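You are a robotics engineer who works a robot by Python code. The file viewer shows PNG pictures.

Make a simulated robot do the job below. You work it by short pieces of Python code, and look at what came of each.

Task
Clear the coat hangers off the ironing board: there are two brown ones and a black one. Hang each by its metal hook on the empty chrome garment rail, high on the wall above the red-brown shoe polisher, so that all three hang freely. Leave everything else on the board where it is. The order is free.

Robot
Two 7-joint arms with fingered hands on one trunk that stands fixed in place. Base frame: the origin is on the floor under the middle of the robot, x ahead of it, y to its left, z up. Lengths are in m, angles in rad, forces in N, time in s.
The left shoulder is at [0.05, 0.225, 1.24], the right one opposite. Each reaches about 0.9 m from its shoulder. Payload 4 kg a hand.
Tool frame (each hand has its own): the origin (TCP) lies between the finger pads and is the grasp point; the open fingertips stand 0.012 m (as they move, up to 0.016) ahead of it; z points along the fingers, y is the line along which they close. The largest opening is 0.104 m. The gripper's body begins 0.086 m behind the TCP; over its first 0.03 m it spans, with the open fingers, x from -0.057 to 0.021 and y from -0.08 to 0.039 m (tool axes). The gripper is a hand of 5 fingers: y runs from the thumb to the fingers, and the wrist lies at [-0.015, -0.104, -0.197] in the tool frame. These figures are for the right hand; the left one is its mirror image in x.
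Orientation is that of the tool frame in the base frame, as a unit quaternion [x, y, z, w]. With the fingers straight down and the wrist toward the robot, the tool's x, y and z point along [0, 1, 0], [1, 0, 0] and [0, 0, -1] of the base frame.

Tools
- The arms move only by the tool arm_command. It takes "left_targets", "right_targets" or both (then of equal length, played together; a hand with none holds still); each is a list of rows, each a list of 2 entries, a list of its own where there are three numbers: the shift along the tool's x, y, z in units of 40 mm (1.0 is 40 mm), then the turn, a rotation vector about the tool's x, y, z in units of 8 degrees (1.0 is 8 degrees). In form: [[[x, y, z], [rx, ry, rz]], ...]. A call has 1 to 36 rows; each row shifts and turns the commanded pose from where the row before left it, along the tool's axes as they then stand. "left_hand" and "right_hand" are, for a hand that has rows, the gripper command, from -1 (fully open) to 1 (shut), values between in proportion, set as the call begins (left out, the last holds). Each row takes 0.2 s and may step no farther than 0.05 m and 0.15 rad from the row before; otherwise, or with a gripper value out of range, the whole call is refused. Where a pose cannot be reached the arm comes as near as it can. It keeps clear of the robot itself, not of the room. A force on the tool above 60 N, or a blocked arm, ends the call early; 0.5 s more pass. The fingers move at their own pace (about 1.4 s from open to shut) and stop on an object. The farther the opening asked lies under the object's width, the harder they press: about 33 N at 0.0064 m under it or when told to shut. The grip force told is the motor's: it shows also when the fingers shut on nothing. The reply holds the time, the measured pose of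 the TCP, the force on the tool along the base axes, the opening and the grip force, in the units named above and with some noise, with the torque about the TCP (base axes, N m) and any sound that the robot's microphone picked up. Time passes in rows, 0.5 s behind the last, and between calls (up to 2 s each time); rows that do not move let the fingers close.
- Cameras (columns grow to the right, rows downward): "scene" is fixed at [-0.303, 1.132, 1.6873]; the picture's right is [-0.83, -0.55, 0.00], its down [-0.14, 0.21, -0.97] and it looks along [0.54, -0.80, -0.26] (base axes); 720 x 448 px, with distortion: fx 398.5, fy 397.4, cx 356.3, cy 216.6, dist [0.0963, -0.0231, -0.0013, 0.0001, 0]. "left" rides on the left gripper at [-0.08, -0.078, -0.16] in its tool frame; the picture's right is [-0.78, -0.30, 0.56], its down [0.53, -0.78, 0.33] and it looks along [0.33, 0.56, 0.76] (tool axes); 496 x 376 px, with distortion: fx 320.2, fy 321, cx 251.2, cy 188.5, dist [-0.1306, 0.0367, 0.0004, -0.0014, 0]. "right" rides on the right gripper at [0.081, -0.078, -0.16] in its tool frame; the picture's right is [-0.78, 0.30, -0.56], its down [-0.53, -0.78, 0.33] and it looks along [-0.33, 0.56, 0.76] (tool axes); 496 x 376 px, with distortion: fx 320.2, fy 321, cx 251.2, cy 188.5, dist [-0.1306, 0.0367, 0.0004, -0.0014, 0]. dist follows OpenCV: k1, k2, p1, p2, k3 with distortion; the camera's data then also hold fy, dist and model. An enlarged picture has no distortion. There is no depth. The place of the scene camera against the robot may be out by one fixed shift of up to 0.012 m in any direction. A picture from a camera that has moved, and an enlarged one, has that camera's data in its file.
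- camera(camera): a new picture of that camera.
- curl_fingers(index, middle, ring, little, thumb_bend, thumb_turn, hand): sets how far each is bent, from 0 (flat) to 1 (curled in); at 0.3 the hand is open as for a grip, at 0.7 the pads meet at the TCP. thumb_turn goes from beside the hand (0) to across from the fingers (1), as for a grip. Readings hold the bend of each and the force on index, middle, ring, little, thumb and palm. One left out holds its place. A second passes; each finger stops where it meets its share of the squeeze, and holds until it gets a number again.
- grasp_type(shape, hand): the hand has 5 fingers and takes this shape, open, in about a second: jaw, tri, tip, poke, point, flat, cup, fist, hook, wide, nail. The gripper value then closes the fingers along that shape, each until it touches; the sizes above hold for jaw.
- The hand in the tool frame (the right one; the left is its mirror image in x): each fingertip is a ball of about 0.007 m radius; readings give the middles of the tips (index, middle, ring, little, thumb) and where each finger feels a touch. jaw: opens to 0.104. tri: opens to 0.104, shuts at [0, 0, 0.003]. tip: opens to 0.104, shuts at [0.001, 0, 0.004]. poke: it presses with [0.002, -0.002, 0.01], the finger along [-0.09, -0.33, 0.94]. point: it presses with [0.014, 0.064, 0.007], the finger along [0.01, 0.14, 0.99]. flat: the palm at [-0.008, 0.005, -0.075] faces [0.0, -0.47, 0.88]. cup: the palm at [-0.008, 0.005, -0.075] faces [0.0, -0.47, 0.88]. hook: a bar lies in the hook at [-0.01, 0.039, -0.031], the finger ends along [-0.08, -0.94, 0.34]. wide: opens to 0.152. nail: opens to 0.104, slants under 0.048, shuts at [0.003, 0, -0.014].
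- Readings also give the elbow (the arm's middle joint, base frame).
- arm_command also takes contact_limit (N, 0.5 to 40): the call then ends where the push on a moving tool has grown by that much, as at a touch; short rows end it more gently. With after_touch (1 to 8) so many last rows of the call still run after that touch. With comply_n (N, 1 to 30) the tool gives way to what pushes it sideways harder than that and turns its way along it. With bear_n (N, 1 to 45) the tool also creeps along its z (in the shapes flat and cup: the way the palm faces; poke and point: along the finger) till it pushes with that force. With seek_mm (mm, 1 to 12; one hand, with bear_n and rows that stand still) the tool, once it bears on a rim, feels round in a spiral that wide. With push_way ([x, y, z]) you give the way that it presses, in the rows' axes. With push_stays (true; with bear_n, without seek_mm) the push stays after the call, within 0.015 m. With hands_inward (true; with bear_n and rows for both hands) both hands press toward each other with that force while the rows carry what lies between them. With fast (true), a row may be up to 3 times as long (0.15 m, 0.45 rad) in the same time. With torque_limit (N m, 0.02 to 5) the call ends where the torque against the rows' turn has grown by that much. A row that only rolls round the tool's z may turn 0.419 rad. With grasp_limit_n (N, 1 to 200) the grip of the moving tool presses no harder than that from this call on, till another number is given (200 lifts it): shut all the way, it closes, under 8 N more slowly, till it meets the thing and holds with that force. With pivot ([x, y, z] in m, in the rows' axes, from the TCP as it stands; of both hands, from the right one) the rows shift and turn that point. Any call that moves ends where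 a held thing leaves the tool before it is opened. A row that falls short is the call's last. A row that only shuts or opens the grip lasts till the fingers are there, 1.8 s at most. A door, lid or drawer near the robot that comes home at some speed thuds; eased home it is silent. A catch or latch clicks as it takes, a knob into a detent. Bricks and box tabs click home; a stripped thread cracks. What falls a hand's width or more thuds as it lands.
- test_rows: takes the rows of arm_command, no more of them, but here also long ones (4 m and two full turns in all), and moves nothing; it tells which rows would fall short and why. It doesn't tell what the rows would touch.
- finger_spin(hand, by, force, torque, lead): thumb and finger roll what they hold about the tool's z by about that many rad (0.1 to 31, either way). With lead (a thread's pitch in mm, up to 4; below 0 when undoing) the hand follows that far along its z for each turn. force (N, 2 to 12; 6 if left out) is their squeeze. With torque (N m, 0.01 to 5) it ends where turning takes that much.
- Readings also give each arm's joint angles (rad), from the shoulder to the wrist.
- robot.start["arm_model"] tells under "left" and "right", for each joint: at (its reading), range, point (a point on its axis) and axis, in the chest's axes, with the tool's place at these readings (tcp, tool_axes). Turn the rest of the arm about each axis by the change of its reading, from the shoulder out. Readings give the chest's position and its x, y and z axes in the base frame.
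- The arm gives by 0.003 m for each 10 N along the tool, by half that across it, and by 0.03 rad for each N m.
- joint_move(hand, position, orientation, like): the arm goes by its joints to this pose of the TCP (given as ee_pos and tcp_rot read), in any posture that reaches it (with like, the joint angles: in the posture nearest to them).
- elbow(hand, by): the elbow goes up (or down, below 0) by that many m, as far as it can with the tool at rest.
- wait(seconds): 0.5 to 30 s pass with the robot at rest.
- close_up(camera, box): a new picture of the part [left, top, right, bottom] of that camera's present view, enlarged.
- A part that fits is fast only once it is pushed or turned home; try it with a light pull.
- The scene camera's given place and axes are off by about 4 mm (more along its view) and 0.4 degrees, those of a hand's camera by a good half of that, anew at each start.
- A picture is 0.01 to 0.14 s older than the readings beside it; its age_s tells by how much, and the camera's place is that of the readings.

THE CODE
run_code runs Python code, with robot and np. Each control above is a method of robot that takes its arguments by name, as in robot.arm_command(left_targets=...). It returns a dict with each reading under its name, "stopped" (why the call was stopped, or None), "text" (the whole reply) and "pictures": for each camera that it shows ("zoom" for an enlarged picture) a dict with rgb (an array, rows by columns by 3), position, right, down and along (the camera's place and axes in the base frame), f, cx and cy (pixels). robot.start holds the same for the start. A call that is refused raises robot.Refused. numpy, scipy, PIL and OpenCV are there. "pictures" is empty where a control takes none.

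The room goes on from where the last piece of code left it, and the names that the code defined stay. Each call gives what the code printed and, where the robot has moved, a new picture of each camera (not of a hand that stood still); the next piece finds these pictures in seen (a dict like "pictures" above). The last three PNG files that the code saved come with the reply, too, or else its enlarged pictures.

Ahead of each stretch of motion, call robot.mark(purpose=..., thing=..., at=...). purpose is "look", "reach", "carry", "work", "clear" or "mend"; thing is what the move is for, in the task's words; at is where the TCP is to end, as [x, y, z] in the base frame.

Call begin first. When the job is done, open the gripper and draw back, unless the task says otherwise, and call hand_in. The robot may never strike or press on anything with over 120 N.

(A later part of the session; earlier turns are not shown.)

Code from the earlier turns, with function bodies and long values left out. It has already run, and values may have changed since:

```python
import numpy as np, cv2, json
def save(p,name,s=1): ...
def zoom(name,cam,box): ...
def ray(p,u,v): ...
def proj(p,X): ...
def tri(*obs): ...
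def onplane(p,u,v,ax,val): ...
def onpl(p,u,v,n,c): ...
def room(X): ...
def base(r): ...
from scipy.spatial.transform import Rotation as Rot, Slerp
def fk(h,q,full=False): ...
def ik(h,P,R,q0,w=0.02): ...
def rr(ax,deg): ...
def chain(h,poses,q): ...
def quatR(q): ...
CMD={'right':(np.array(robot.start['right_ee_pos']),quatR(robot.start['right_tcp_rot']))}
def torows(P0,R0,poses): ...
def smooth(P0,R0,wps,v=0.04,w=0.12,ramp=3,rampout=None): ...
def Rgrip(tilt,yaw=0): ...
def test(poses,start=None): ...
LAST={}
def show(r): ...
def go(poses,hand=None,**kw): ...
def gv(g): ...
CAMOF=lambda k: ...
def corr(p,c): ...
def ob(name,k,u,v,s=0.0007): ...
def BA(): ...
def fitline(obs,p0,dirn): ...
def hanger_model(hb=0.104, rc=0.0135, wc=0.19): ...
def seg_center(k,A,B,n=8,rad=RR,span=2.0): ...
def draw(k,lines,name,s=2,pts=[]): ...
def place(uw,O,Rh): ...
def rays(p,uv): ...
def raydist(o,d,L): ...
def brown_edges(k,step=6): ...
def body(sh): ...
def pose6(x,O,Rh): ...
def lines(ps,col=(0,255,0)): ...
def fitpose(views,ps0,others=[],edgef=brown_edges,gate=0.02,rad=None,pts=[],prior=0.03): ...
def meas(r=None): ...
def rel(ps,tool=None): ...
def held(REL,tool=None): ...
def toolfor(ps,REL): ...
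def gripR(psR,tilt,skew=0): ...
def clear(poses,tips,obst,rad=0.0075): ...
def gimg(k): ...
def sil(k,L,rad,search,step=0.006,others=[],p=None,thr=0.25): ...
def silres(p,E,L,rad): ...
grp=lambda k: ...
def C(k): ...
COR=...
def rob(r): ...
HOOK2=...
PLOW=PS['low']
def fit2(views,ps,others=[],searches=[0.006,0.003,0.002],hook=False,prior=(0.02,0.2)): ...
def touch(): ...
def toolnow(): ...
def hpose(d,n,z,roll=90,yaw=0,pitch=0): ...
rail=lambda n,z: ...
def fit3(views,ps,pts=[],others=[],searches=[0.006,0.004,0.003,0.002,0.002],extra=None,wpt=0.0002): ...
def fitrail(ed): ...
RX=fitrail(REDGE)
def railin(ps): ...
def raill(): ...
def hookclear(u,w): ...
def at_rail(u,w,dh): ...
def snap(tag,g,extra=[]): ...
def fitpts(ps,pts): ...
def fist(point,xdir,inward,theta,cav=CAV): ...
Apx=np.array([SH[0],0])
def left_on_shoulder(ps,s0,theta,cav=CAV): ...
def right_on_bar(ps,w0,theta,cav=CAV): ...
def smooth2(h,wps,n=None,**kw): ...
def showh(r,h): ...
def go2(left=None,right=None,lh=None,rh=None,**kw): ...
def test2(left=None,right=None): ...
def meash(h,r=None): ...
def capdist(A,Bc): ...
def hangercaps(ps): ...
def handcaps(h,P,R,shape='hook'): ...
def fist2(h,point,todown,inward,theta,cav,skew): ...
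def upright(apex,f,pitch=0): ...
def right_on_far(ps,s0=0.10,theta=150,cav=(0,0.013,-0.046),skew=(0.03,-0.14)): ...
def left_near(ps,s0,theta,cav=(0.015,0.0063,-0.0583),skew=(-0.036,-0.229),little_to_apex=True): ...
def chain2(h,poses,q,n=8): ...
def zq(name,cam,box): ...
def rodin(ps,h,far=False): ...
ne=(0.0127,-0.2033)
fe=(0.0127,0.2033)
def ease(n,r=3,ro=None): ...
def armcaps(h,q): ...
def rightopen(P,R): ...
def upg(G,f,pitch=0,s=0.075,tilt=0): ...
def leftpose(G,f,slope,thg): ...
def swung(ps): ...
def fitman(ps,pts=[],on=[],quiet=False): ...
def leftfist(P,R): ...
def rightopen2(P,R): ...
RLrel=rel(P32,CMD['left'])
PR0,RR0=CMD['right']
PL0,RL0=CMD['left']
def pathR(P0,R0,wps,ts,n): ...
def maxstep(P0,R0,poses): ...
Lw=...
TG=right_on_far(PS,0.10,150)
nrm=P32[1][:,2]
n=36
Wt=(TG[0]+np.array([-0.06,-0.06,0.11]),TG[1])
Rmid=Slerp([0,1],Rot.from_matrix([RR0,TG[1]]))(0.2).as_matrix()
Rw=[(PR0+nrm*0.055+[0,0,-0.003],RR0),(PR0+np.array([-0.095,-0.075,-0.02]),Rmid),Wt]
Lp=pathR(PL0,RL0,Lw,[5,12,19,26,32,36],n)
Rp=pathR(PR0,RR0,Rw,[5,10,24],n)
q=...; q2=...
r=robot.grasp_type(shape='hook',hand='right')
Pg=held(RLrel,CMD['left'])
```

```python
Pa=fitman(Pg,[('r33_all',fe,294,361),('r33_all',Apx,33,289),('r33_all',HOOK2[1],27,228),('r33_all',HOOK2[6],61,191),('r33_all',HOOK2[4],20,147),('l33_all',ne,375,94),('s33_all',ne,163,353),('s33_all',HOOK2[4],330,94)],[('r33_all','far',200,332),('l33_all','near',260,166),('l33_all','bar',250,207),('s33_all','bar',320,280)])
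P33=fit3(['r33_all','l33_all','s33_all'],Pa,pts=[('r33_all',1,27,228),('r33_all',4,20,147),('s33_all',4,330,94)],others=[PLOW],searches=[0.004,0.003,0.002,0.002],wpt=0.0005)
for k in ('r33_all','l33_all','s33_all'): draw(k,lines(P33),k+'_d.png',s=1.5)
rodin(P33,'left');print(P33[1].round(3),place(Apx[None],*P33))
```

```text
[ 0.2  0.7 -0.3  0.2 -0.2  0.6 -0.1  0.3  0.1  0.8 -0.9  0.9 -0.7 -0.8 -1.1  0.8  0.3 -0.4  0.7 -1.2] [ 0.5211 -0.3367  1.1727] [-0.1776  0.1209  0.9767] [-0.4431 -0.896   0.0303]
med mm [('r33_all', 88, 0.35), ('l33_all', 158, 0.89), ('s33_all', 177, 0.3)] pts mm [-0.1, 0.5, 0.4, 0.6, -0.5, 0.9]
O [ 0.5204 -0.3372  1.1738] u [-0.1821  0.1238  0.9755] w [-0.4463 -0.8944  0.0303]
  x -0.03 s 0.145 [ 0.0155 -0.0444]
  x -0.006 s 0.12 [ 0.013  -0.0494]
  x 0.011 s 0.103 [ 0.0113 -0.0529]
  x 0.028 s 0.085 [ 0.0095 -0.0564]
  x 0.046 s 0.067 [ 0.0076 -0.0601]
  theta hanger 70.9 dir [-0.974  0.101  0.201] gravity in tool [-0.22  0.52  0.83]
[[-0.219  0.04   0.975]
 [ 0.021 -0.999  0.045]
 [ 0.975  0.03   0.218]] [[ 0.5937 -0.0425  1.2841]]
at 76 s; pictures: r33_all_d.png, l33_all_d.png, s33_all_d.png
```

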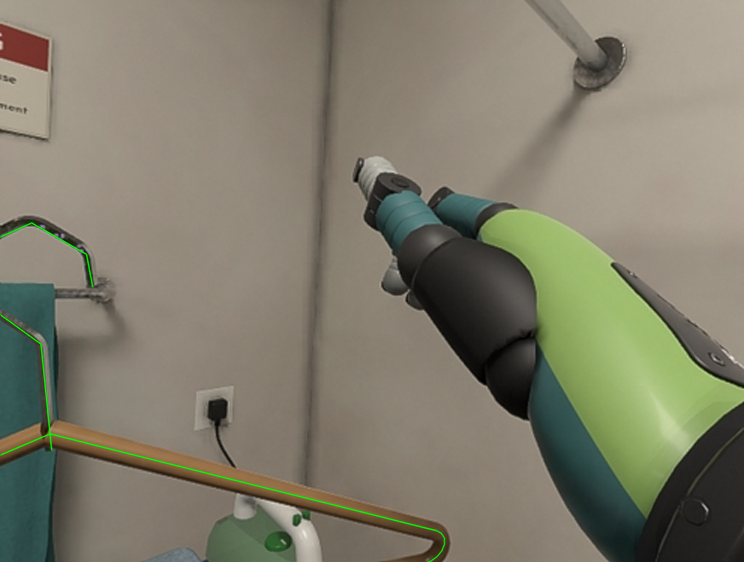

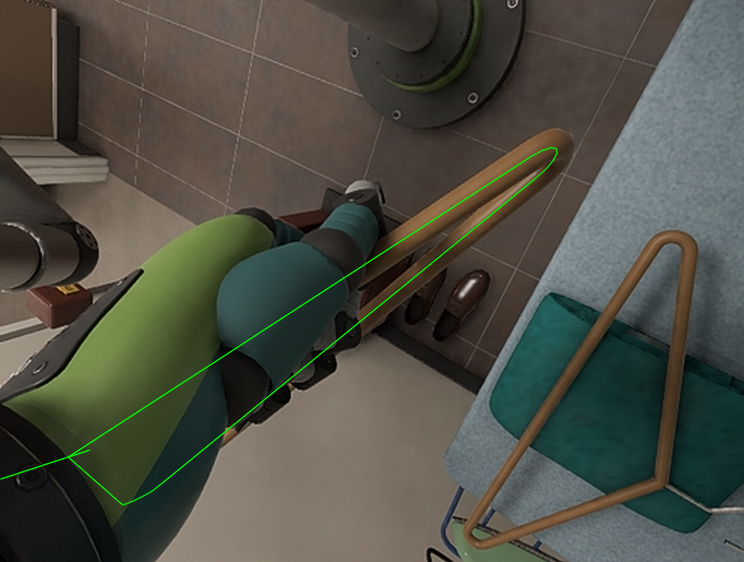

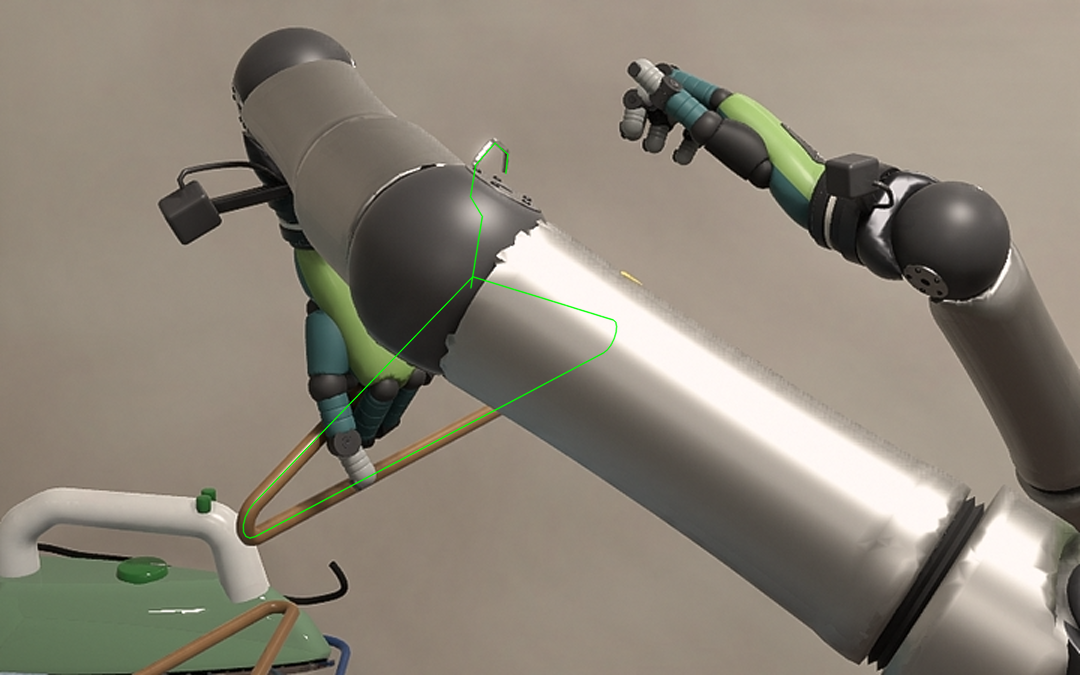

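```python
CAVR=(0,0.0125,-0.050);SKR=(-0.07,-0.17)
def rfar(ps,s0,th): return right_on_far(ps,s0,th,CAVR,SKR)
def rightfist(P,R):
    m=np.array([-1,1,1.]);c=handcaps('right',P,R,'hook');c=c[:5]+c[-2:]
    for x in (0.006,-0.011,-0.028,-0.044):c+=[(P+R@np.array([x,0.033,-0.072]),P+R@np.array([x,0.028,-0.033]),0.009),(P+R@np.array([x,0.028,-0.033]),P+R@np.array([x,0.0,-0.035]),0.009)]
    return c
RAILC=[(base([-0.25,RX[0]-0.55*RX[2],RX[1]]),base([0.5,RX[0]+0.2*RX[2],RX[1]]),0.012)]
def at_rail2(u,w,dh,pitch=0,yaw=0):
    X=base([dh,RX[0]+(dh-0.3)*RX[2],RX[1]+(dh-0.3)*RX[3]]);Rh=upright([0,0,0],28.8+yaw,pitch)[1]
    return X-u*Rh[:,0]-w*Rh[:,1],Rh
q2=np.array(LAST['r']['right_joint angles'])
for s0 in (0.09,0.105):
  for th in (135,150,165):
    TG=rfar(P33,s0,th);qg,wst,mg,pts=chain2('right',[TG],q2);print('s0',s0,'th',th,'grasp',qg.round(2),wst,mg)
    for dh in (0.36,0.22,0.08):
        q=qg.copy();out=[]
        for (u,w) in ((0.15,0.035),(0.186,0)):
            ps=at_rail2(u,w,dh);T=rfar(ps,s0,th);q,wst,mg,pts=chain2('right',[T],q,8)
            out.append((wst,mg,capdist(handcaps('right',*T)+armcaps('right',q),RAILC)[:2]))
        print('     d',dh,q.round(2),out,'elbow',room(pts[3]).round(2))
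```

```text
s0 0.09 th 135 grasp [ 0.7   0.53 -0.56  2.06 -0.07 -0.79  1.2 ] 0.0 0.2
     d 0.36 [ 2.09  0.6  -0.48  0.13  1.59 -1.38 -0.51] [(np.float64(0.0024), np.float64(0.13), (-8, 4)), (np.float64(0.0072), np.float64(0.1), (40, 4))] elbow [ 0.06 -0.51  1.4 ]
     d 0.22 [ 1.98  0.96 -0.68  0.63  1.93 -1.51 -0.26] [(np.float64(0.0001), np.float64(0.42), (-8, 4)), (np.float64(0.0), np.float64(0.48), (40, 4))] elbow [-0.04 -0.56  1.34]
     d 0.08 [ 2.15  1.21 -0.88  0.72  2.11 -1.65 -0.22] [(np.float64(0.0001), np.float64(0.28), (-8, 4)), (np.float64(0.0), np.float64(0.32), (40, 4))] elbow [-0.12 -0.56  1.33]
s0 0.09 th 150 grasp [ 0.58  0.4  -0.51  2.   -0.55 -0.6   1.38] 0.0 0.2
     d 0.36 [ 1.78  0.71 -0.36  0.6   1.73 -1.14 -0.39] [(np.float64(0.0001), np.float64(0.5), (7, 18)), (np.float64(0.0), np.float64(0.57), (55, 18))] elbow [ 0.06 -0.54  1.31]
     d 0.22 [ 1.6   0.98 -0.23  0.96  1.82 -1.26 -0.18] [(np.float64(0.0001), np.float64(0.43), (7, 18)), (np.float64(0.0), np.float64(0.74), (56, 18))] elbow [-0.03 -0.57  1.27]
     d 0.08 [ 0.22  2.11 -0.2   1.02  0.51  1.17  2.27] [(np.float64(0.0001), np.float64(0.33), (7, 18)), (np.float64(0.0), np.float64(0.4), (56, 18))] elbow [-0.23 -0.48  1.42]
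s0 0.09 th 165 grasp [ 0.51  0.24 -0.45  1.88 -1.25 -0.44  1.83] 0.0 0.2
     d 0.36 [ 2.09  0.98 -1.67  0.86  0.11  0.58  2.17] [(np.float64(0.0001), np.float64(0.58), (5, 18)), (np.float64(0.0), np.float64(0.75), (54, 18))] elbow [-0.04 -0.56  1.34]
     d 0.22 [ 1.35  0.91  0.05  1.16  1.74 -1.03 -0.18] [(np.float64(0.0002), np.float64(0.47), (5, 18)), (np.float64(0.0), np.float64(0.98), (54, 18))] elbow [-0.01 -0.57  1.21]
     d 0.08 [-0.06  1.6   0.83  1.24 -0.35  0.83  2.63] [(np.float64(0.0006), np.float64(0.17), (5, 18)), (np.float64(0.0001), np.float64(0.2), (54, 18))] elbow [-0.22 -0.53  1.26]
s0 0.105 th 135 grasp [ 0.68  0.56 -0.54  2.06 -0.05 -0.75  1.2 ] 0.0 0.2
     d 0.36 [ 2.08  0.62 -0.48  0.13  1.6  -1.37 -0.53] [(np.float64(0.006), np.float64(0.11), (4, 4)), (np.float64(0.0113), np.float64(0.09), (53, 4))] elbow [ 0.06 -0.51  1.4 ]
     d 0.22 [ 2.02  0.93 -0.7   0.52  1.91 -1.53 -0.33] [(np.float64(0.0001), np.float64(0.43), (4, 4)), (np.float64(0.0), np.float64(0.47), (53, 4))] elbow [-0.03 -0.55  1.35]
     d 0.08 [ 2.19  1.18 -0.92  0.63  2.11 -1.68 -0.28] [(np.float64(0.0001), np.float64(0.27), (4, 4)), (np.float64(0.0), np.float64(0.3), (54, 4))] elbow [-0.12 -0.55  1.34]
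s0 0.105 th 150 grasp [ 0.56  0.42 -0.48  1.99 -0.54 -0.56  1.38] 0.0 0.2
     d 0.36 [ 1.82  0.69 -0.35  0.48  1.72 -1.17 -0.47] [(np.float64(0.0002), np.float64(0.51), (19, 18)), (np.float64(0.0), np.float64(0.45), (69, 18))] elbow [ 0.06 -0.54  1.33]
     d 0.22 [ 1.63  0.97 -0.23  0.89  1.82 -1.28 -0.24] [(np.float64(0.0001), np.float64(0.44), (19, 18)), (np.float64(0.0), np.float64(0.72), (69, 18))] elbow [-0.03 -0.57  1.27]
     d 0.08 [ 0.15  2.09 -0.16  0.96  0.53  1.21  2.26] [(np.float64(0.0), np.float64(0.35), (19, 18)), (np.float64(0.0), np.float64(0.42), (69, 18))] elbow [-0.22 -0.49  1.41]
s0 0.105 th 165 grasp [ 0.47  0.23 -0.39  1.88 -1.27 -0.38  1.85] 0.0001 0.2
     d 0.36 [ 2.05  0.96 -1.64  0.79  0.11  0.63  2.16] [(np.float64(0.0001), np.float64(0.6), (17, 18)), (np.float64(0.0), np.float64(0.74), (68, 18))] elbow [-0.03 -0.56  1.34]
     d 0.22 [ 2.21  1.3  -1.66  1.1  -0.1   0.66  2.37] [(np.float64(0.0002), np.float64(0.44), (18, 18)), (np.float64(0.0), np.float64(0.48), (68, 18))] elbow [-0.14 -0.56  1.31]
     d 0.08 [ 0.03  1.63  0.68  1.18 -0.26  0.85  2.55] [(np.float64(0.0004), np.float64(0.24), (18, 18)), (np.float64(0.0001), np.float64(0.27), (68, 18))] elbow [-0.22 -0.53  1.27]
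at 76 s; pictures: none, as the robot has not moved
```

```python
CAVR=(0,0.0105,-0.0495)
TG=rfar(P33,0.108,155)
up=TG[1]@np.array([0,0.94,-0.34])
Rp=smooth2('right',[(TG[0]+up*0.06,TG[1]),(TG[0]+up*0.02,TG[1]),TG],v=0.022,w=0.08,ramp=2,rampout=5)
q2=np.array(LAST['r']['right_joint angles']);qL=np.array(LAST['r']['left_joint angles'])
for PR,RR in Rp:
    q2=ik('right',PR,RR,q2)[0]
    print(q2.round(2),capdist(hangercaps(P33),handcaps('right',PR,RR)),capdist(leftfist(*CMD['left'])+armcaps('left',qL),handcaps('right',PR,RR)+armcaps('right',q2)))
test2(None,Rp)
```

```text
[ 0.83  0.56 -0.42  2.32 -0.03 -1.28  1.22] (102, 21, 18) (192, 3, 18)
[ 0.8   0.56 -0.43  2.29 -0.07 -1.19  1.22] (97, 21, 18) (187, 3, 18)
[ 0.77  0.56 -0.44  2.24 -0.14 -1.05  1.24] (89, 21, 18) (178, 3, 18)
[ 0.73  0.54 -0.44  2.19 -0.23 -0.91  1.26] (80, 21, 18) (169, 3, 18)
[ 0.69  0.51 -0.44  2.12 -0.33 -0.76  1.29] (70, 21, 18) (158, 3, 18)
[ 0.65  0.47 -0.43  2.05 -0.43 -0.63  1.32] (53, 16, 17) (148, 3, 18)
[ 0.61  0.42 -0.42  2.01 -0.5  -0.56  1.34] (35, 16, 17) (137, 13, 4)
[ 0.57  0.39 -0.42  2.   -0.56 -0.53  1.36] (23, 16, 17) (132, 2, 18)
[ 0.54  0.36 -0.41  1.99 -0.6  -0.5   1.37] (13, 16, 17) (124, 13, 17)
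[ 0.52  0.34 -0.41  1.97 -0.64 -0.48  1.38] (6, 16, 17) (118, 13, 17)
[ 0.51  0.32 -0.4   1.97 -0.67 -0.47  1.39] (4, 16, 17) (114, 13, 17)
[ 0.5   0.32 -0.4   1.96 -0.68 -0.46  1.39] (3, 16, 17) (112, 13, 17)
['every row is in reach']
at 76 s; pictures: scene
```

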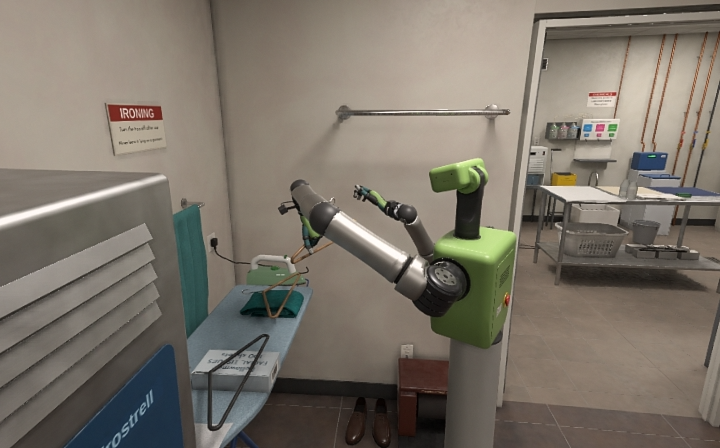

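```python
robot.mark(purpose='mend',thing='brown hanger 1: take its far shoulder in the right hand',at=TG[0].tolist())
r=go2(right=Rp)
zq('r34_all','right',[0,0,496,376]);zq('l34_all','left',[0,0,496,376]);zq('s34_all','scene',[260,175,420,285])
P34=fit3(['r34_all','l34_all','s34_all'],P33,others=[PLOW],searches=[0.004,0.003,0.002,0.002])
for k in ('r34_all','s34_all'): draw(k,lines(P34),k+'_d.png',s=1.5)
rodin(P34,'right',True)
```

```text
left t 78.9 stopped None tcp(room) [ 0.5835 -0.2623  1.2004] F [-0.1 -0.6 -1. ] tq [ 0.05 -0.08  0.01] gap 0.0475 grip 4.3 lag [ 0.9 -0.1  0.8] 0.0
  q [2.072, 0.218, -1.986, 1.005, -0.78, 1.539, 0.644] elbow [0.3569, 0.284, 1.3996] bend [0.97, 0.98, 1.0, 0.89, 0.82, 0.15] ff [3.9, 0.0, 2.1, 0.0, 1.9, 0.1]
  tips [[-0.003, 0.0008, -0.0551], [0.0101, -0.0054, -0.0546], [0.0267, -0.0087, -0.0653], [0.0408, -0.0087, -0.0496], [-0.0382, 0.0497, -0.0387]]
   ['left_touch: [[-0.0029, 0.0059, -0.0506], -, [0.0274, 0.0145, -0.0551], -, [-0.0349, 0.0185, -0.0495]]']
right t 78.9 stopped None tcp(room) [ 0.5113 -0.4205  1.2273] F [-0.1 -0.3 -0.5] tq [ 0.   -0.01  0.02] gap 0.0397 grip 0.0 lag [-0.7 -1.  -0.4] 0.5
  q [0.503, 0.33, -0.41, 1.965, -0.675, -0.466, 1.403] elbow [0.2298, -0.3301, 0.9568] bend [0.6, 0.53, 0.58, 0.68, 0.76, 0.13] ff [0.1, 0.1, 0.0, 0.0, 0.0, 0.0]
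  tips [[0.0074, 0.0332, -0.0159], [-0.0101, 0.0368, -0.0115], [-0.0278, 0.0306, -0.0165], [-0.0465, 0.0206, -0.0299], [0.0489, 0.048, -0.0418]]
   []
med mm [('r34_all', 165, 0.33), ('l34_all', 175, 0.74), ('s34_all', 188, 0.23)] pts mm []
O [ 0.5227 -0.338   1.1719] u [-0.1917  0.1175  0.9744] w [-0.4347 -0.9003  0.023 ]
  x 0.03 s 0.075 [ 0.0112 -0.0412]
  x 0.006 s 0.1 [ 0.0094 -0.0449]
  x -0.011 s 0.117 [ 0.0082 -0.0475]
  x -0.028 s 0.134 [ 0.0069 -0.0501]
  x -0.046 s 0.153 [ 0.0056 -0.0529]
  theta hanger 159.3 dir [-0.986 -0.073 -0.152] gravity in tool [-0.34 -0.93  0.12]
at 79 s; pictures: scene, right, s34_all.png, r34_all_d.png, s34_all_d.png
```

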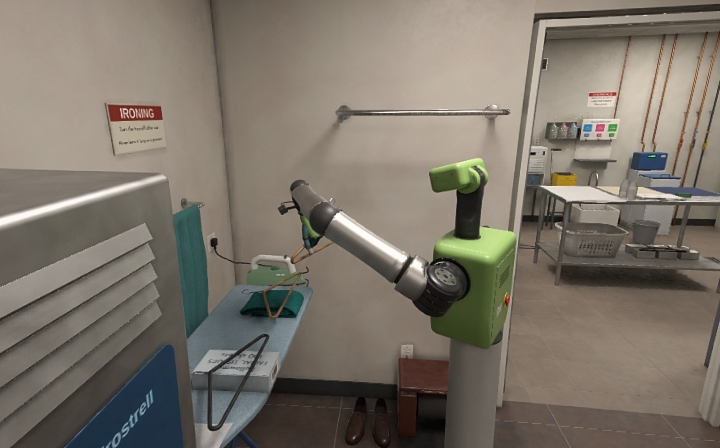

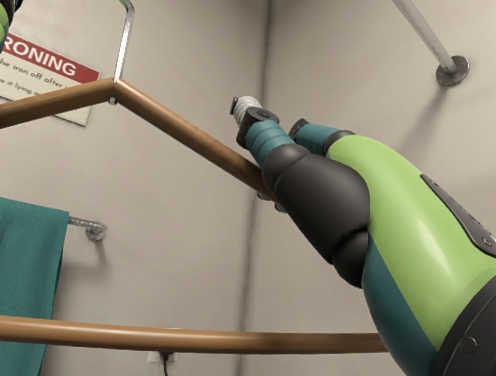

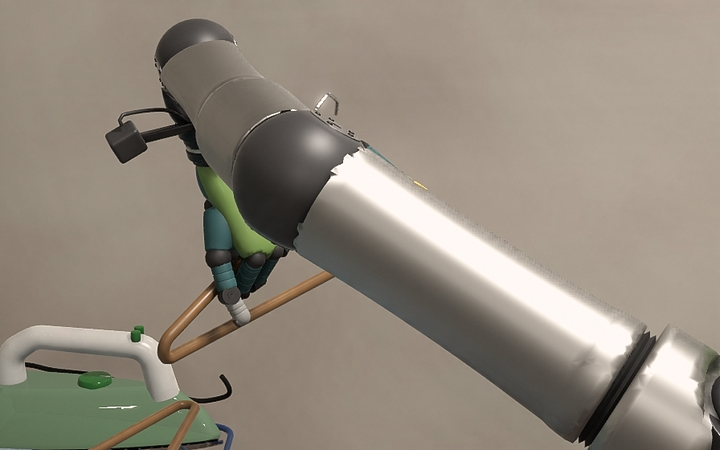

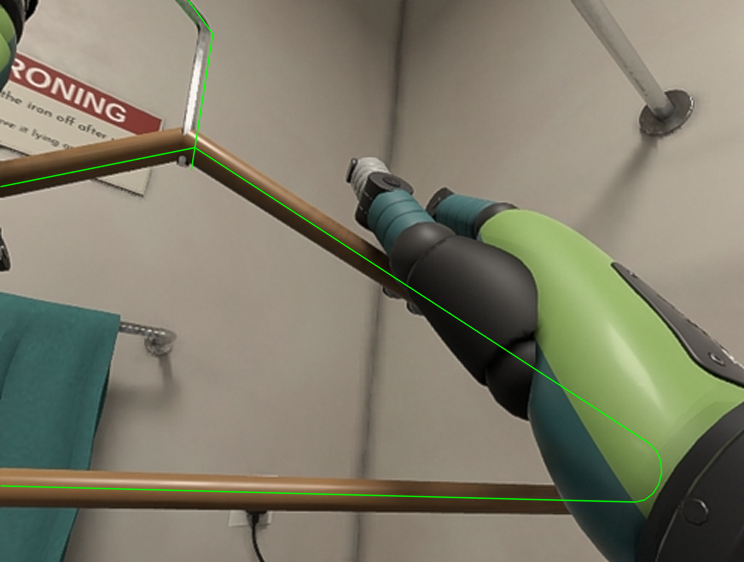

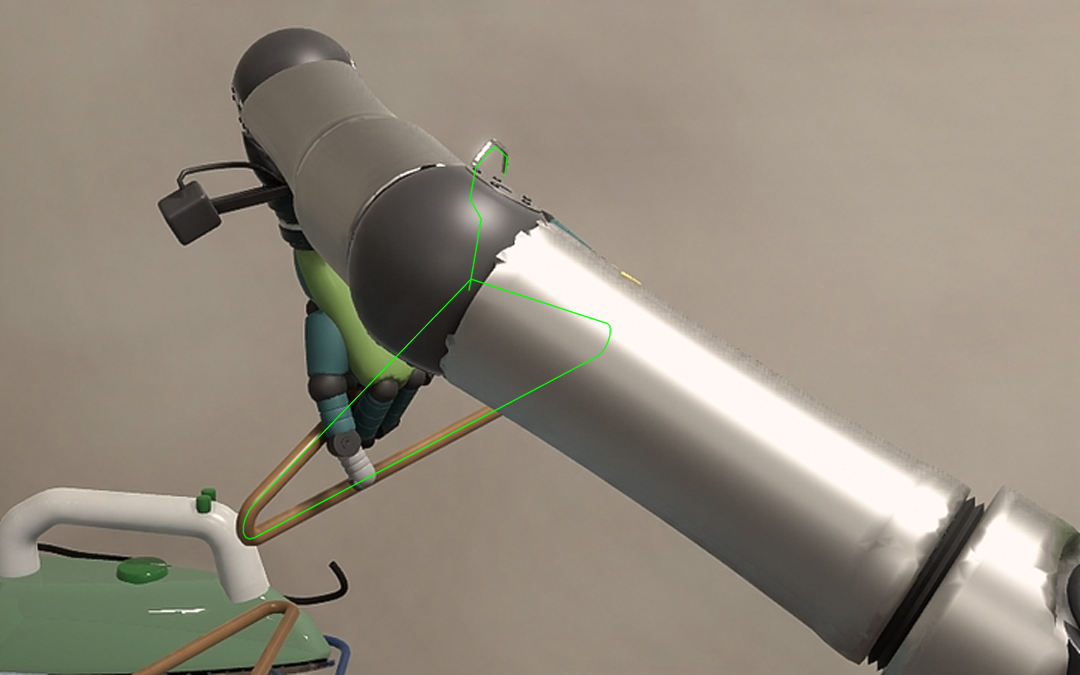

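```python
P34r=fit3(['r34_all'],P34,others=[PLOW],searches=[0.006,0.004,0.003,0.002,0.002])
draw('r34_all',lines(P34r),'a.png',s=2)
rodin(P34r,'right',True)
P34b=fit3(['r34_all','s34_all'],P34r,others=[PLOW],searches=[0.003,0.002,0.002]);rodin(P34b,'right',True)
print(COR)
```

```text
med mm [('r34_all', 159, 0.26)] pts mm []
O [ 0.5225 -0.3355  1.1719] u [-0.2051  0.1257  0.9706] w [-0.4345 -0.9003  0.0248]
  x 0.03 s 0.078 [ 0.0096 -0.0433]
  x 0.006 s 0.102 [ 0.0079 -0.0468]
  x -0.011 s 0.12 [ 0.0068 -0.0494]
  x -0.028 s 0.137 [ 0.0056 -0.0519]
  x -0.046 s 0.155 [ 0.0044 -0.0545]
  theta hanger 158.3 dir [-0.987 -0.068 -0.146] gravity in tool [-0.34 -0.93  0.12]
med mm [('r34_all', 164, 0.31), ('s34_all', 196, 0.49)] pts mm []
O [ 0.5234 -0.3366  1.1719] u [-0.2237  0.1346  0.9653] w [-0.4379 -0.8987  0.0239]
  x 0.03 s 0.078 [ 0.0092 -0.0439]
  x 0.006 s 0.102 [ 0.0076 -0.0474]
  x -0.011 s 0.119 [ 0.0064 -0.0498]
  x -0.028 s 0.136 [ 0.0053 -0.0522]
  x -0.046 s 0.155 [ 0.0041 -0.0548]
  theta hanger 157.0 dir [-0.988 -0.066 -0.141] gravity in tool [-0.34 -0.93  0.12]
{'scene': array([ 0.0013,  0.0035, -0.0017,  0.0029, -0.0006, -0.0002]), 'right': array([ 0.0015, -0.0011, -0.0028, -0.001 ,  0.0006, -0.002 ]), 'left': array([ 0.0013,  0.0004,  0.0028,  0.0016,  0.0002, -0.0022])}
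at 79 s; pictures: a.png
```

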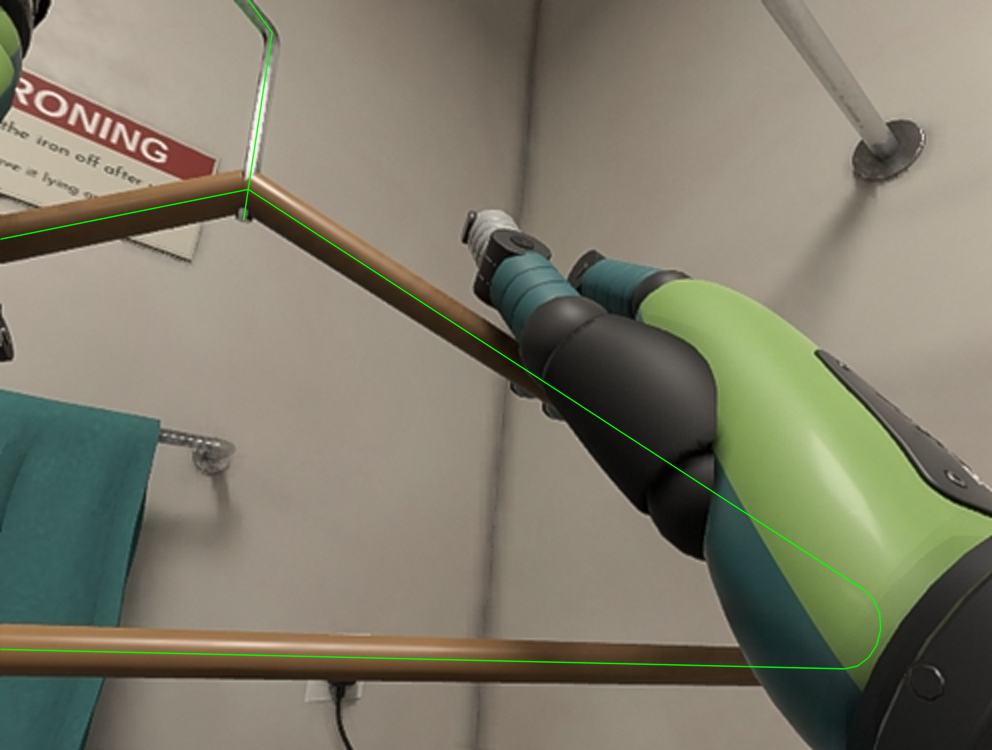

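```python
P0,R0=CMD['right'];P1=P0+R0@np.array([0,-0.0055,0.0025])
Rp=[(P0+(P1-P0)*s,R0) for s in (0.6,1.0)]+[(P1,R0)]*7
r=go2(right=Rp,rh=1.0,grasp_limit_n=20)
r=robot.curl_fingers(index=1.0,middle=1.0,ring=1.0,little=1.0,hand='right');LAST['r']=r;showh(r,'right');showh(r,'left')
```

```text
left t 81.1 stopped None tcp(room) [ 0.5834 -0.2622  1.2004] F [-0.5 -0.1 -0.1] tq [ 0.09 -0.04  0.03] gap 0.0475 grip 4.3 lag [ 0.8 -0.   0.8] 0.0
  q [2.072, 0.218, -1.986, 1.004, -0.78, 1.539, 0.644] elbow [0.3569, 0.284, 1.3996] bend [0.97, 0.98, 1.0, 0.89, 0.82, 0.15] ff [3.9, 0.1, 2.5, 0.0, 2.2, 0.0]
  tips [[-0.0032, 0.0013, -0.0539], [0.0101, -0.0054, -0.0546], [0.0267, -0.0087, -0.0653], [0.0408, -0.0087, -0.0496], [-0.0382, 0.0497, -0.0387]]
   ['left_mean force: [0.14, -0.01, -0.86]', 'left_touch: [[-0.0045, 0.0062, -0.0496], -, [0.0273, 0.014, -0.0555], -, [-0.0344, 0.0183, -0.0488]]']
right t 81.1 stopped None tcp(room) [ 0.5138 -0.4183  1.2216] F [0.3 0.3 0.4] tq [-0.05  0.03 -0.07] gap 0.0028 grip 20.3 lag [-0.2 -0.4 -0.7] 0.4
  q [0.492, 0.314, -0.407, 1.957, -0.696, -0.452, 1.405] elbow [0.2268, -0.3274, 0.9517] bend [0.94, 0.94, 0.93, 0.93, 0.8, 0.13] ff [1.0, 0.6, 0.0, 1.4, 0.2, 0.1]
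  tips [[0.0068, 0.0031, -0.0515], [-0.0097, 0.0025, -0.0506], [-0.0275, -0.0007, -0.0534], [-0.0435, -0.0018, -0.0606], [0.0419, 0.0519, -0.0427]]
   ['right_mean force: [-0.15, 0.12, -0.07]', 'right_touch: [[0.0075, 0.0093, -0.0493], [-0.0098, 0.0076, -0.0524], -, [-0.0482, 0.0151, -0.06], -]']
right t 82.4 stopped None tcp(room) [ 0.5138 -0.4182  1.2218] F [-1.1 -0.2 -0.7] tq [0.01 0.03 0.05] gap 0.0505 grip 0.2 lag [-0.3 -0.3 -0.5] 0.4
  q [0.492, 0.314, -0.407, 1.957, -0.695, -0.452, 1.405] elbow [0.2223, -0.3262, 0.9533] bend [0.96, 0.95, 1.0, 0.96, 0.8, 0.13] ff [0.0, 0.0, 0.0, 0.5, 0.1, 0.0]
  tips [[0.0047, -0.002, -0.0527], [-0.0092, -0.0033, -0.0508], [-0.0247, -0.0086, -0.0628], [-0.0378, -0.0089, -0.061], [0.0392, 0.0533, -0.043]]
   ['right_mean force: [0.05, -0.15, 0.46]', 'right_touch: [-, -, -, [-0.0481, 0.01, -0.0615], -]']
left t 82.4 stopped None tcp(room) [ 0.5836 -0.2621  1.2003] F [ 0.3 -0.1 -0.7] tq [ 0.1  -0.11 -0.01] gap 0.0473 grip 5.7 lag [1.  0.1 0.7] 0.1
  q [2.072, 0.218, -1.986, 1.004, -0.782, 1.539, 0.644] elbow [0.3569, 0.284, 1.3996] bend [0.97, 0.98, 1.0, 0.89, 0.82, 0.15] ff [4.2, 0.1, 3.2, 0.1, 2.7, 0.1]
  tips [[-0.0032, -0.0003, -0.0538], [0.0101, -0.0054, -0.0546], [0.0267, -0.0087, -0.0653], [0.0408, -0.0087, -0.0496], [-0.0382, 0.0497, -0.0387]]
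   ['left_mean force: [-0.01, 0.17, -0.93]', 'left_touch: [[-0.0048, 0.006, -0.0499], -, [0.0283, 0.0142, -0.0556], -, [-0.0353, 0.0182, -0.0493]]']
at 82 s; pictures: scene, right
```

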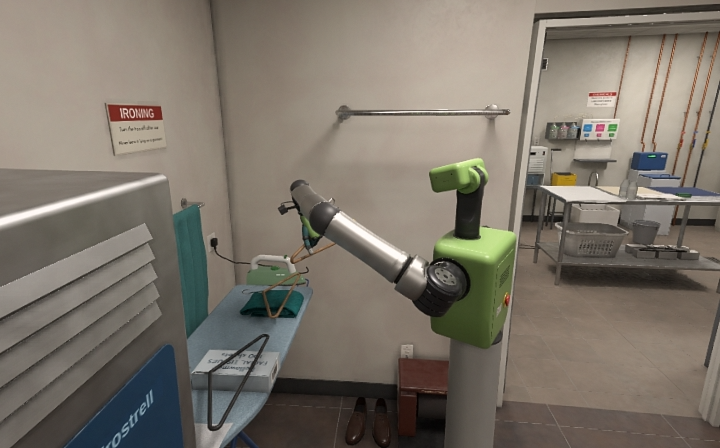

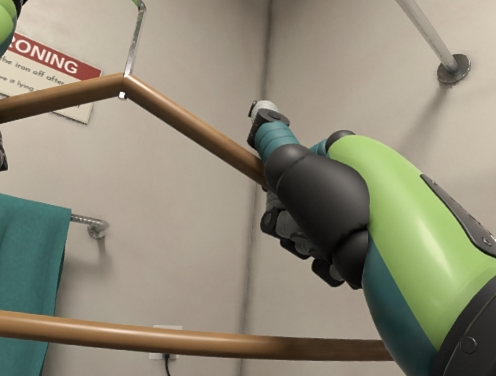

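```python
r=go2(right=[CMD['right']]*3,rh=1.0,grasp_limit_n=20)
r=robot.curl_fingers(thumb_turn=0.22,hand='right');LAST['r']=r;showh(r,'right');showh(r,'left')
```

```text
left t 83.5 stopped None tcp(room) [ 0.5835 -0.2623  1.2004] F [ 0.1  0.3 -0.9] tq [ 0.11 -0.05  0.  ] gap 0.0473 grip 4.7 lag [ 0.9 -0.1  0.8] 0.0
  q [2.072, 0.218, -1.986, 1.004, -0.782, 1.539, 0.644] elbow [0.3569, 0.284, 1.3996] bend [0.97, 0.98, 1.0, 0.89, 0.82, 0.15] ff [4.1, 0.1, 2.9, 0.0, 2.4, 0.0]
  tips [[-0.0032, -0.0003, -0.0538], [0.0101, -0.0054, -0.0546], [0.0267, -0.0087, -0.0653], [0.0408, -0.0087, -0.0496], [-0.0382, 0.0497, -0.0387]]
   ['left_mean force: [-0.1, 0.29, -0.82]', 'left_touch: [[-0.0044, 0.0063, -0.0497], -, [0.0278, 0.0136, -0.0549], -, [-0.0347, 0.0182, -0.0497]]']
right t 83.5 stopped None tcp(room) [ 0.5138 -0.4182  1.2217] F [ 0.1  0.4 -0.5] tq [-0.01  0.   -0.01] gap 0.0004 grip 20.4 lag [-0.2 -0.2 -0.6] 0.4
  q [0.492, 0.312, -0.407, 1.957, -0.696, -0.452, 1.405] elbow [0.2249, -0.3238, 0.9544] bend [0.97, 0.96, 1.0, 0.96, 0.79, 0.13] ff [0.0, 0.6, 0.1, 0.5, 0.1, 0.0]
  tips [[0.007, -0.0011, -0.0541], [-0.0097, -0.001, -0.0517], [-0.0268, -0.0072, -0.0623], [-0.043, -0.0097, -0.0606], [0.042, 0.0521, -0.0434]]
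   ['right_mean force: [0.04, -0.35, 0.37]', 'right_touch: [-, [-0.0096, 0.0052, -0.0551], -, [-0.0458, 0.0111, -0.0624], -]']
right t 84.4 stopped None tcp(room) [ 0.5137 -0.4181  1.2218] F [-0.3 -0.2  1.2] tq [ 0.    0.01 -0.01] gap 0.0484 grip 0.9 lag [-0.3 -0.2 -0.5] 0.5
  q [0.492, 0.312, -0.407, 1.957, -0.696, -0.452, 1.407] elbow [0.2249, -0.3238, 0.9544] bend [0.99, 0.97, 1.0, 0.96, 0.79, 0.14] ff [0.1, 1.0, 0.0, 0.5, 1.3, 0.1]
  tips [[0.0069, -0.0012, -0.0563], [-0.0101, -0.0011, -0.0543], [-0.0269, -0.0075, -0.0644], [-0.043, -0.0097, -0.0629], [0.0392, 0.0515, -0.0411]]
   ['right_mean force: [-0.32, 0.62, 0.34]', 'right_touch: [-, [-0.0095, 0.004, -0.0548], -, [-0.0466, 0.0106, -0.0645], [0.0326, 0.0176, -0.052]]']
left t 84.4 stopped None tcp(room) [ 0.5829 -0.2611  1.1983] F [ 0. -1. -1.] tq [ 0.09 -0.06  0.03] gap 0.0473 grip 5.1 lag [ 0.3  1.1 -1.3] 0.2
  q [2.07, 0.218, -1.986, 1.004, -0.78, 1.539, 0.646] elbow [0.3569, 0.284, 1.3996] bend [0.97, 0.98, 1.0, 0.89, 0.82, 0.15] ff [4.3, 0.0, 2.2, 0.0, 3.0, 0.0]
  tips [[-0.0032, -0.0003, -0.0538], [0.0101, -0.0054, -0.0546], [0.0267, -0.0087, -0.0653], [0.0408, -0.0087, -0.0496], [-0.0382, 0.0497, -0.0387]]
   ['left_mean force: [0.28, -0.29, -0.74]', 'left_touch: [[-0.0036, 0.0064, -0.0502], -, [0.0277, 0.014, -0.0548], -, [-0.0348, 0.018, -0.0484]]']
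at 84 s; pictures: scene
```

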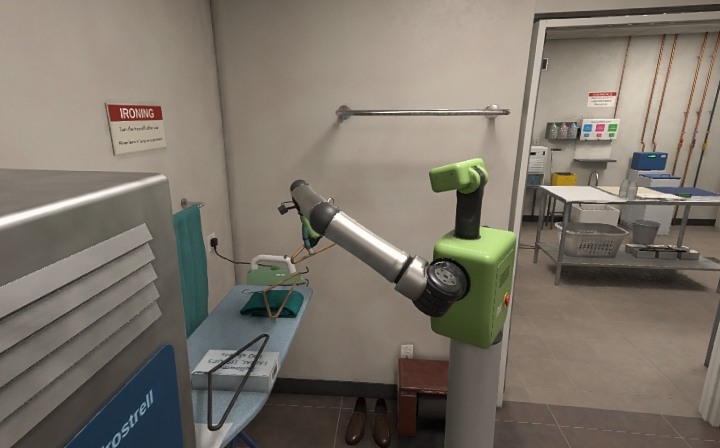

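```python
robot.mark(purpose='clear',thing='brown hanger 1: left hand lets go',at=CMD['left'][0].tolist())
r=go2(left=[CMD['left']]*5,lh=-1.0)
zq('r35_all','right',[0,0,496,376]);zq('l35_all','left',[0,0,496,376]);zq('s35_all','scene',[260,175,420,285])
for k in ('r35_all','l35_all','s35_all'): draw(k,lines(P34r),k+'_d.png',s=1.5)
```

```text
left t 85.4 stopped stopped in row 1 (right hand): the held thing left the tool; the commanded pose is now the measured one tcp(room) [ 0.5829 -0.2612  1.1984] F [-1.   0.3  0.2] tq [-0.01  0.    0.02] gap 0.0399 grip 0.0 lag [0. 0. 0.] 0.0
  q [2.07, 0.218, -1.986, 1.004, -0.78, 1.539, 0.646] elbow [0.3569, 0.284, 1.3996] bend [0.58, 0.53, 0.57, 0.68, 0.76, 0.13] ff [0.0, 0.0, 0.0, 0.0, 0.0, 0.1]
  tips [[-0.0075, 0.0344, -0.0158], [0.0096, 0.036, -0.0098], [0.028, 0.0311, -0.015], [0.0474, 0.0216, -0.0314], [-0.0502, 0.0484, -0.0421]]
   ['left_mean force: [0.36, -0.29, -0.45]', 'stopped in row 1 (right hand): the held thing left the tool; the commanded pose is now the measured one']
right t 85.4 stopped stopped in row 1 (right hand): the held thing left the tool; the commanded pose is now the measured one tcp(room) [ 0.5138 -0.4185  1.2212] F [ 0.8  0.7 -0.6] tq [-0.06 -0.02  0.  ] gap 0.0484 grip 1.9 lag [-0.2 -0.6 -1.1] 0.4
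  q [0.49, 0.312, -0.405, 1.955, -0.698, -0.449, 1.407] elbow [0.2247, -0.3267, 0.952] bend [0.99, 0.98, 1.0, 0.96, 0.79, 0.15] ff [1.0, 1.3, 0.0, 1.5, 0.0, 0.1]
  tips [[0.0069, -0.0012, -0.0563], [-0.0103, -0.0021, -0.0529], [-0.0269, -0.0075, -0.0644], [-0.043, -0.0097, -0.0629], [0.0389, 0.0514, -0.0396]]
   ['right_mean force: [-0.41, 0.59, -0.48]', 'right_touch: [[0.0065, 0.006, -0.0513], [-0.0096, 0.0037, -0.0545], -, [-0.0468, 0.0119, -0.0659], -]', 'stopped in row 1 (right hand): the held thing left the tool; the commanded pose is now the measured one']
at 85 s; pictures: scene, left, r35_all_d.png, l35_all_d.png, s35_all_d.png
```

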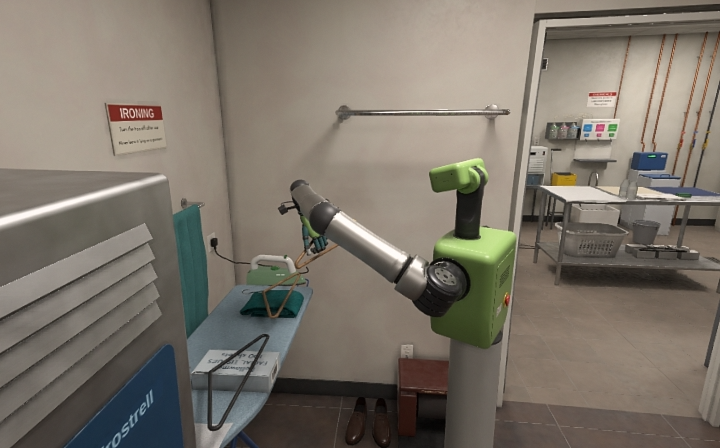

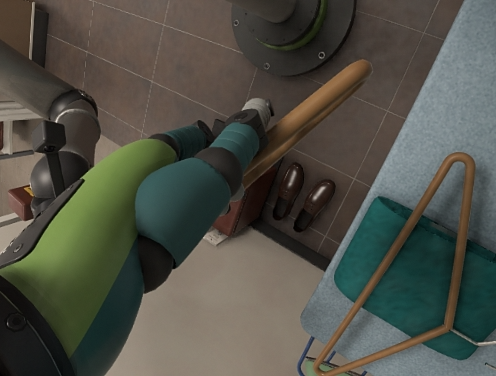

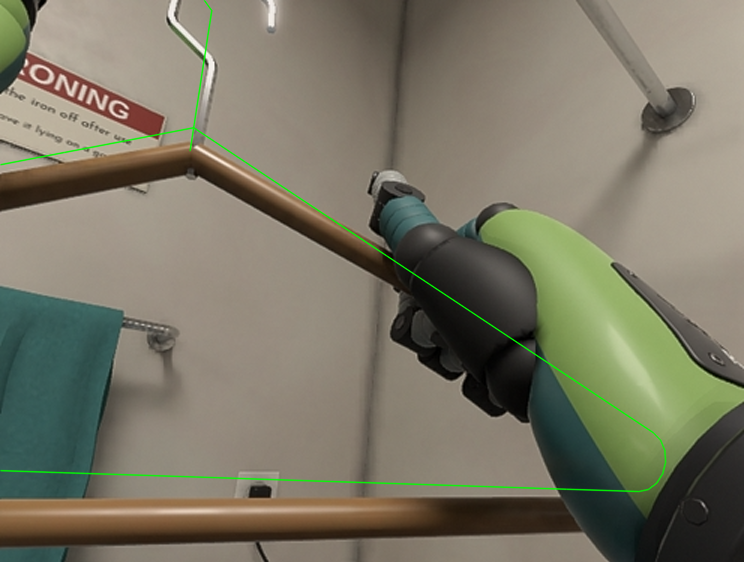

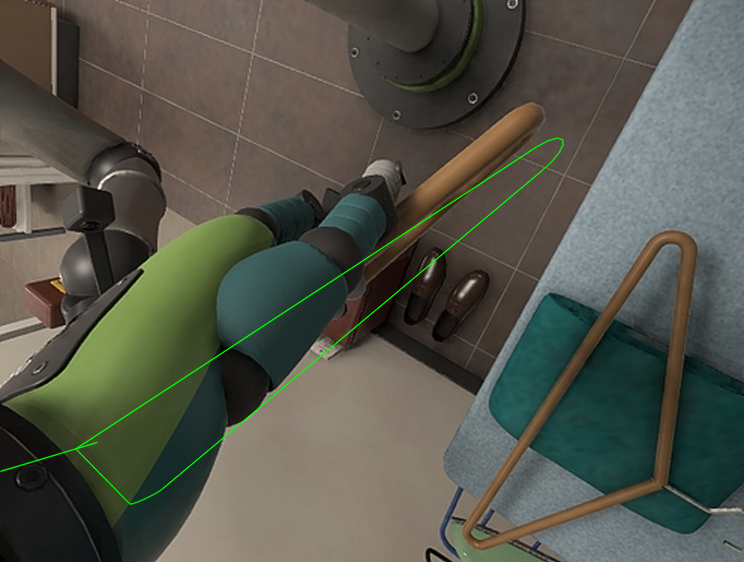

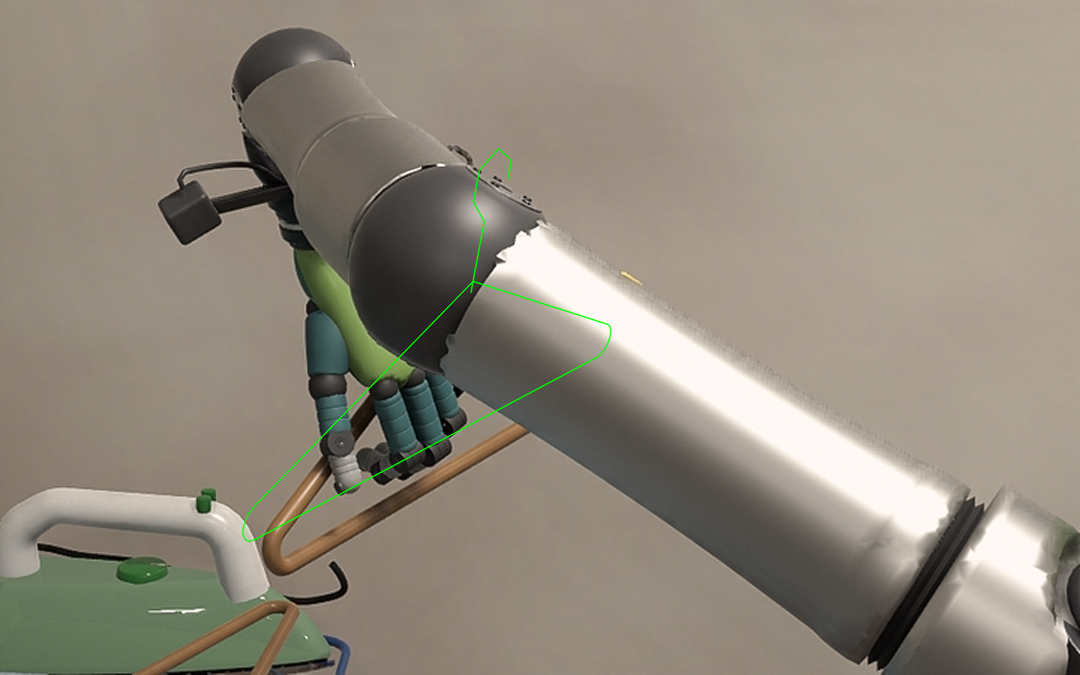

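```python
Pa=fitman(P34r,[('r35_all',Apx,130,103),('r35_all',HOOK2[1],141,43),('r35_all',HOOK2[2],115,13),('r35_all',HOOK2[6],182,19),('l35_all',ne,356,74),('s35_all',ne,181,371),('s35_all',HOOK2[4],305,98)],[('r35_all','far',250,175),('r35_all','near',10,125),('r35_all','bar',10,349),('r35_all','bar',370,344),('s35_all','bar',340,291)])
P35=fit3(['r35_all','s35_all'],Pa,pts=[('r35_all',1,141,43),('r35_all',2,115,13)],others=[PLOW],searches=[0.004,0.003,0.002,0.002],wpt=0.0005)
for k in ('r35_all','l35_all','s35_all'): draw(k,lines(P35),k+'_d.png',s=1.5)
rodin(P35,'right',True);rodin(P35,'left');print(P35[1].round(3),place(Apx[None],*P35))
print(capdist(hangercaps(P35),handcaps('left',*CMD['left'])))
```

```text
[-0.2  0.3  0.1 -0.3 -0.2 -0.7 -0.3 -0.3 -0.9  0.3 -0.2 -0.8 -1.1  0.4  0.4 -0.2  0.6  0.9 -0.8] [ 0.5015 -0.3289  1.1626] [0.0419 0.0318 0.9986] [-0.4375 -0.898   0.047 ]
med mm [('r35_all', 155, 0.29), ('s35_all', 191, 0.2)] pts mm [0.3, 0.0, -0.1, -0.1]
O [ 0.501  -0.3292  1.1636] u [0.0569 0.03   0.9979] w [-0.442  -0.8955  0.0521]
  x 0.03 s 0.075 [ 0.0118 -0.0452]
  x 0.006 s 0.1 [ 0.0098 -0.0519]
  x -0.011 s 0.118 [ 0.0084 -0.0566]
  x -0.028 s 0.136 [ 0.007  -0.0613]
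  x -0.046 s 0.155 [ 0.0055 -0.0663]
  theta hanger 175.7 dir [-0.961 -0.079 -0.267] gravity in tool [-0.34 -0.93  0.12]
  x -0.03 s 0.144 [ 0.0275 -0.0392]
  x -0.006 s 0.119 [ 0.0222 -0.0435]
  x 0.011 s 0.102 [ 0.0185 -0.0466]
  x 0.028 s 0.084 [ 0.0148 -0.0497]
  x 0.046 s 0.065 [ 0.0108 -0.053 ]
  theta hanger 56.0 dir [-0.962  0.211  0.175] gravity in tool [-0.21  0.52  0.83]
[[ 0.035  0.044  0.998]
 [ 0.054 -0.998  0.042]
 [ 0.998  0.052 -0.038]] [[ 0.6017 -0.0411  1.2764]]
(-1, 0, 18)
at 85 s; pictures: r35_all_d.png, l35_all_d.png, s35_all_d.png
```

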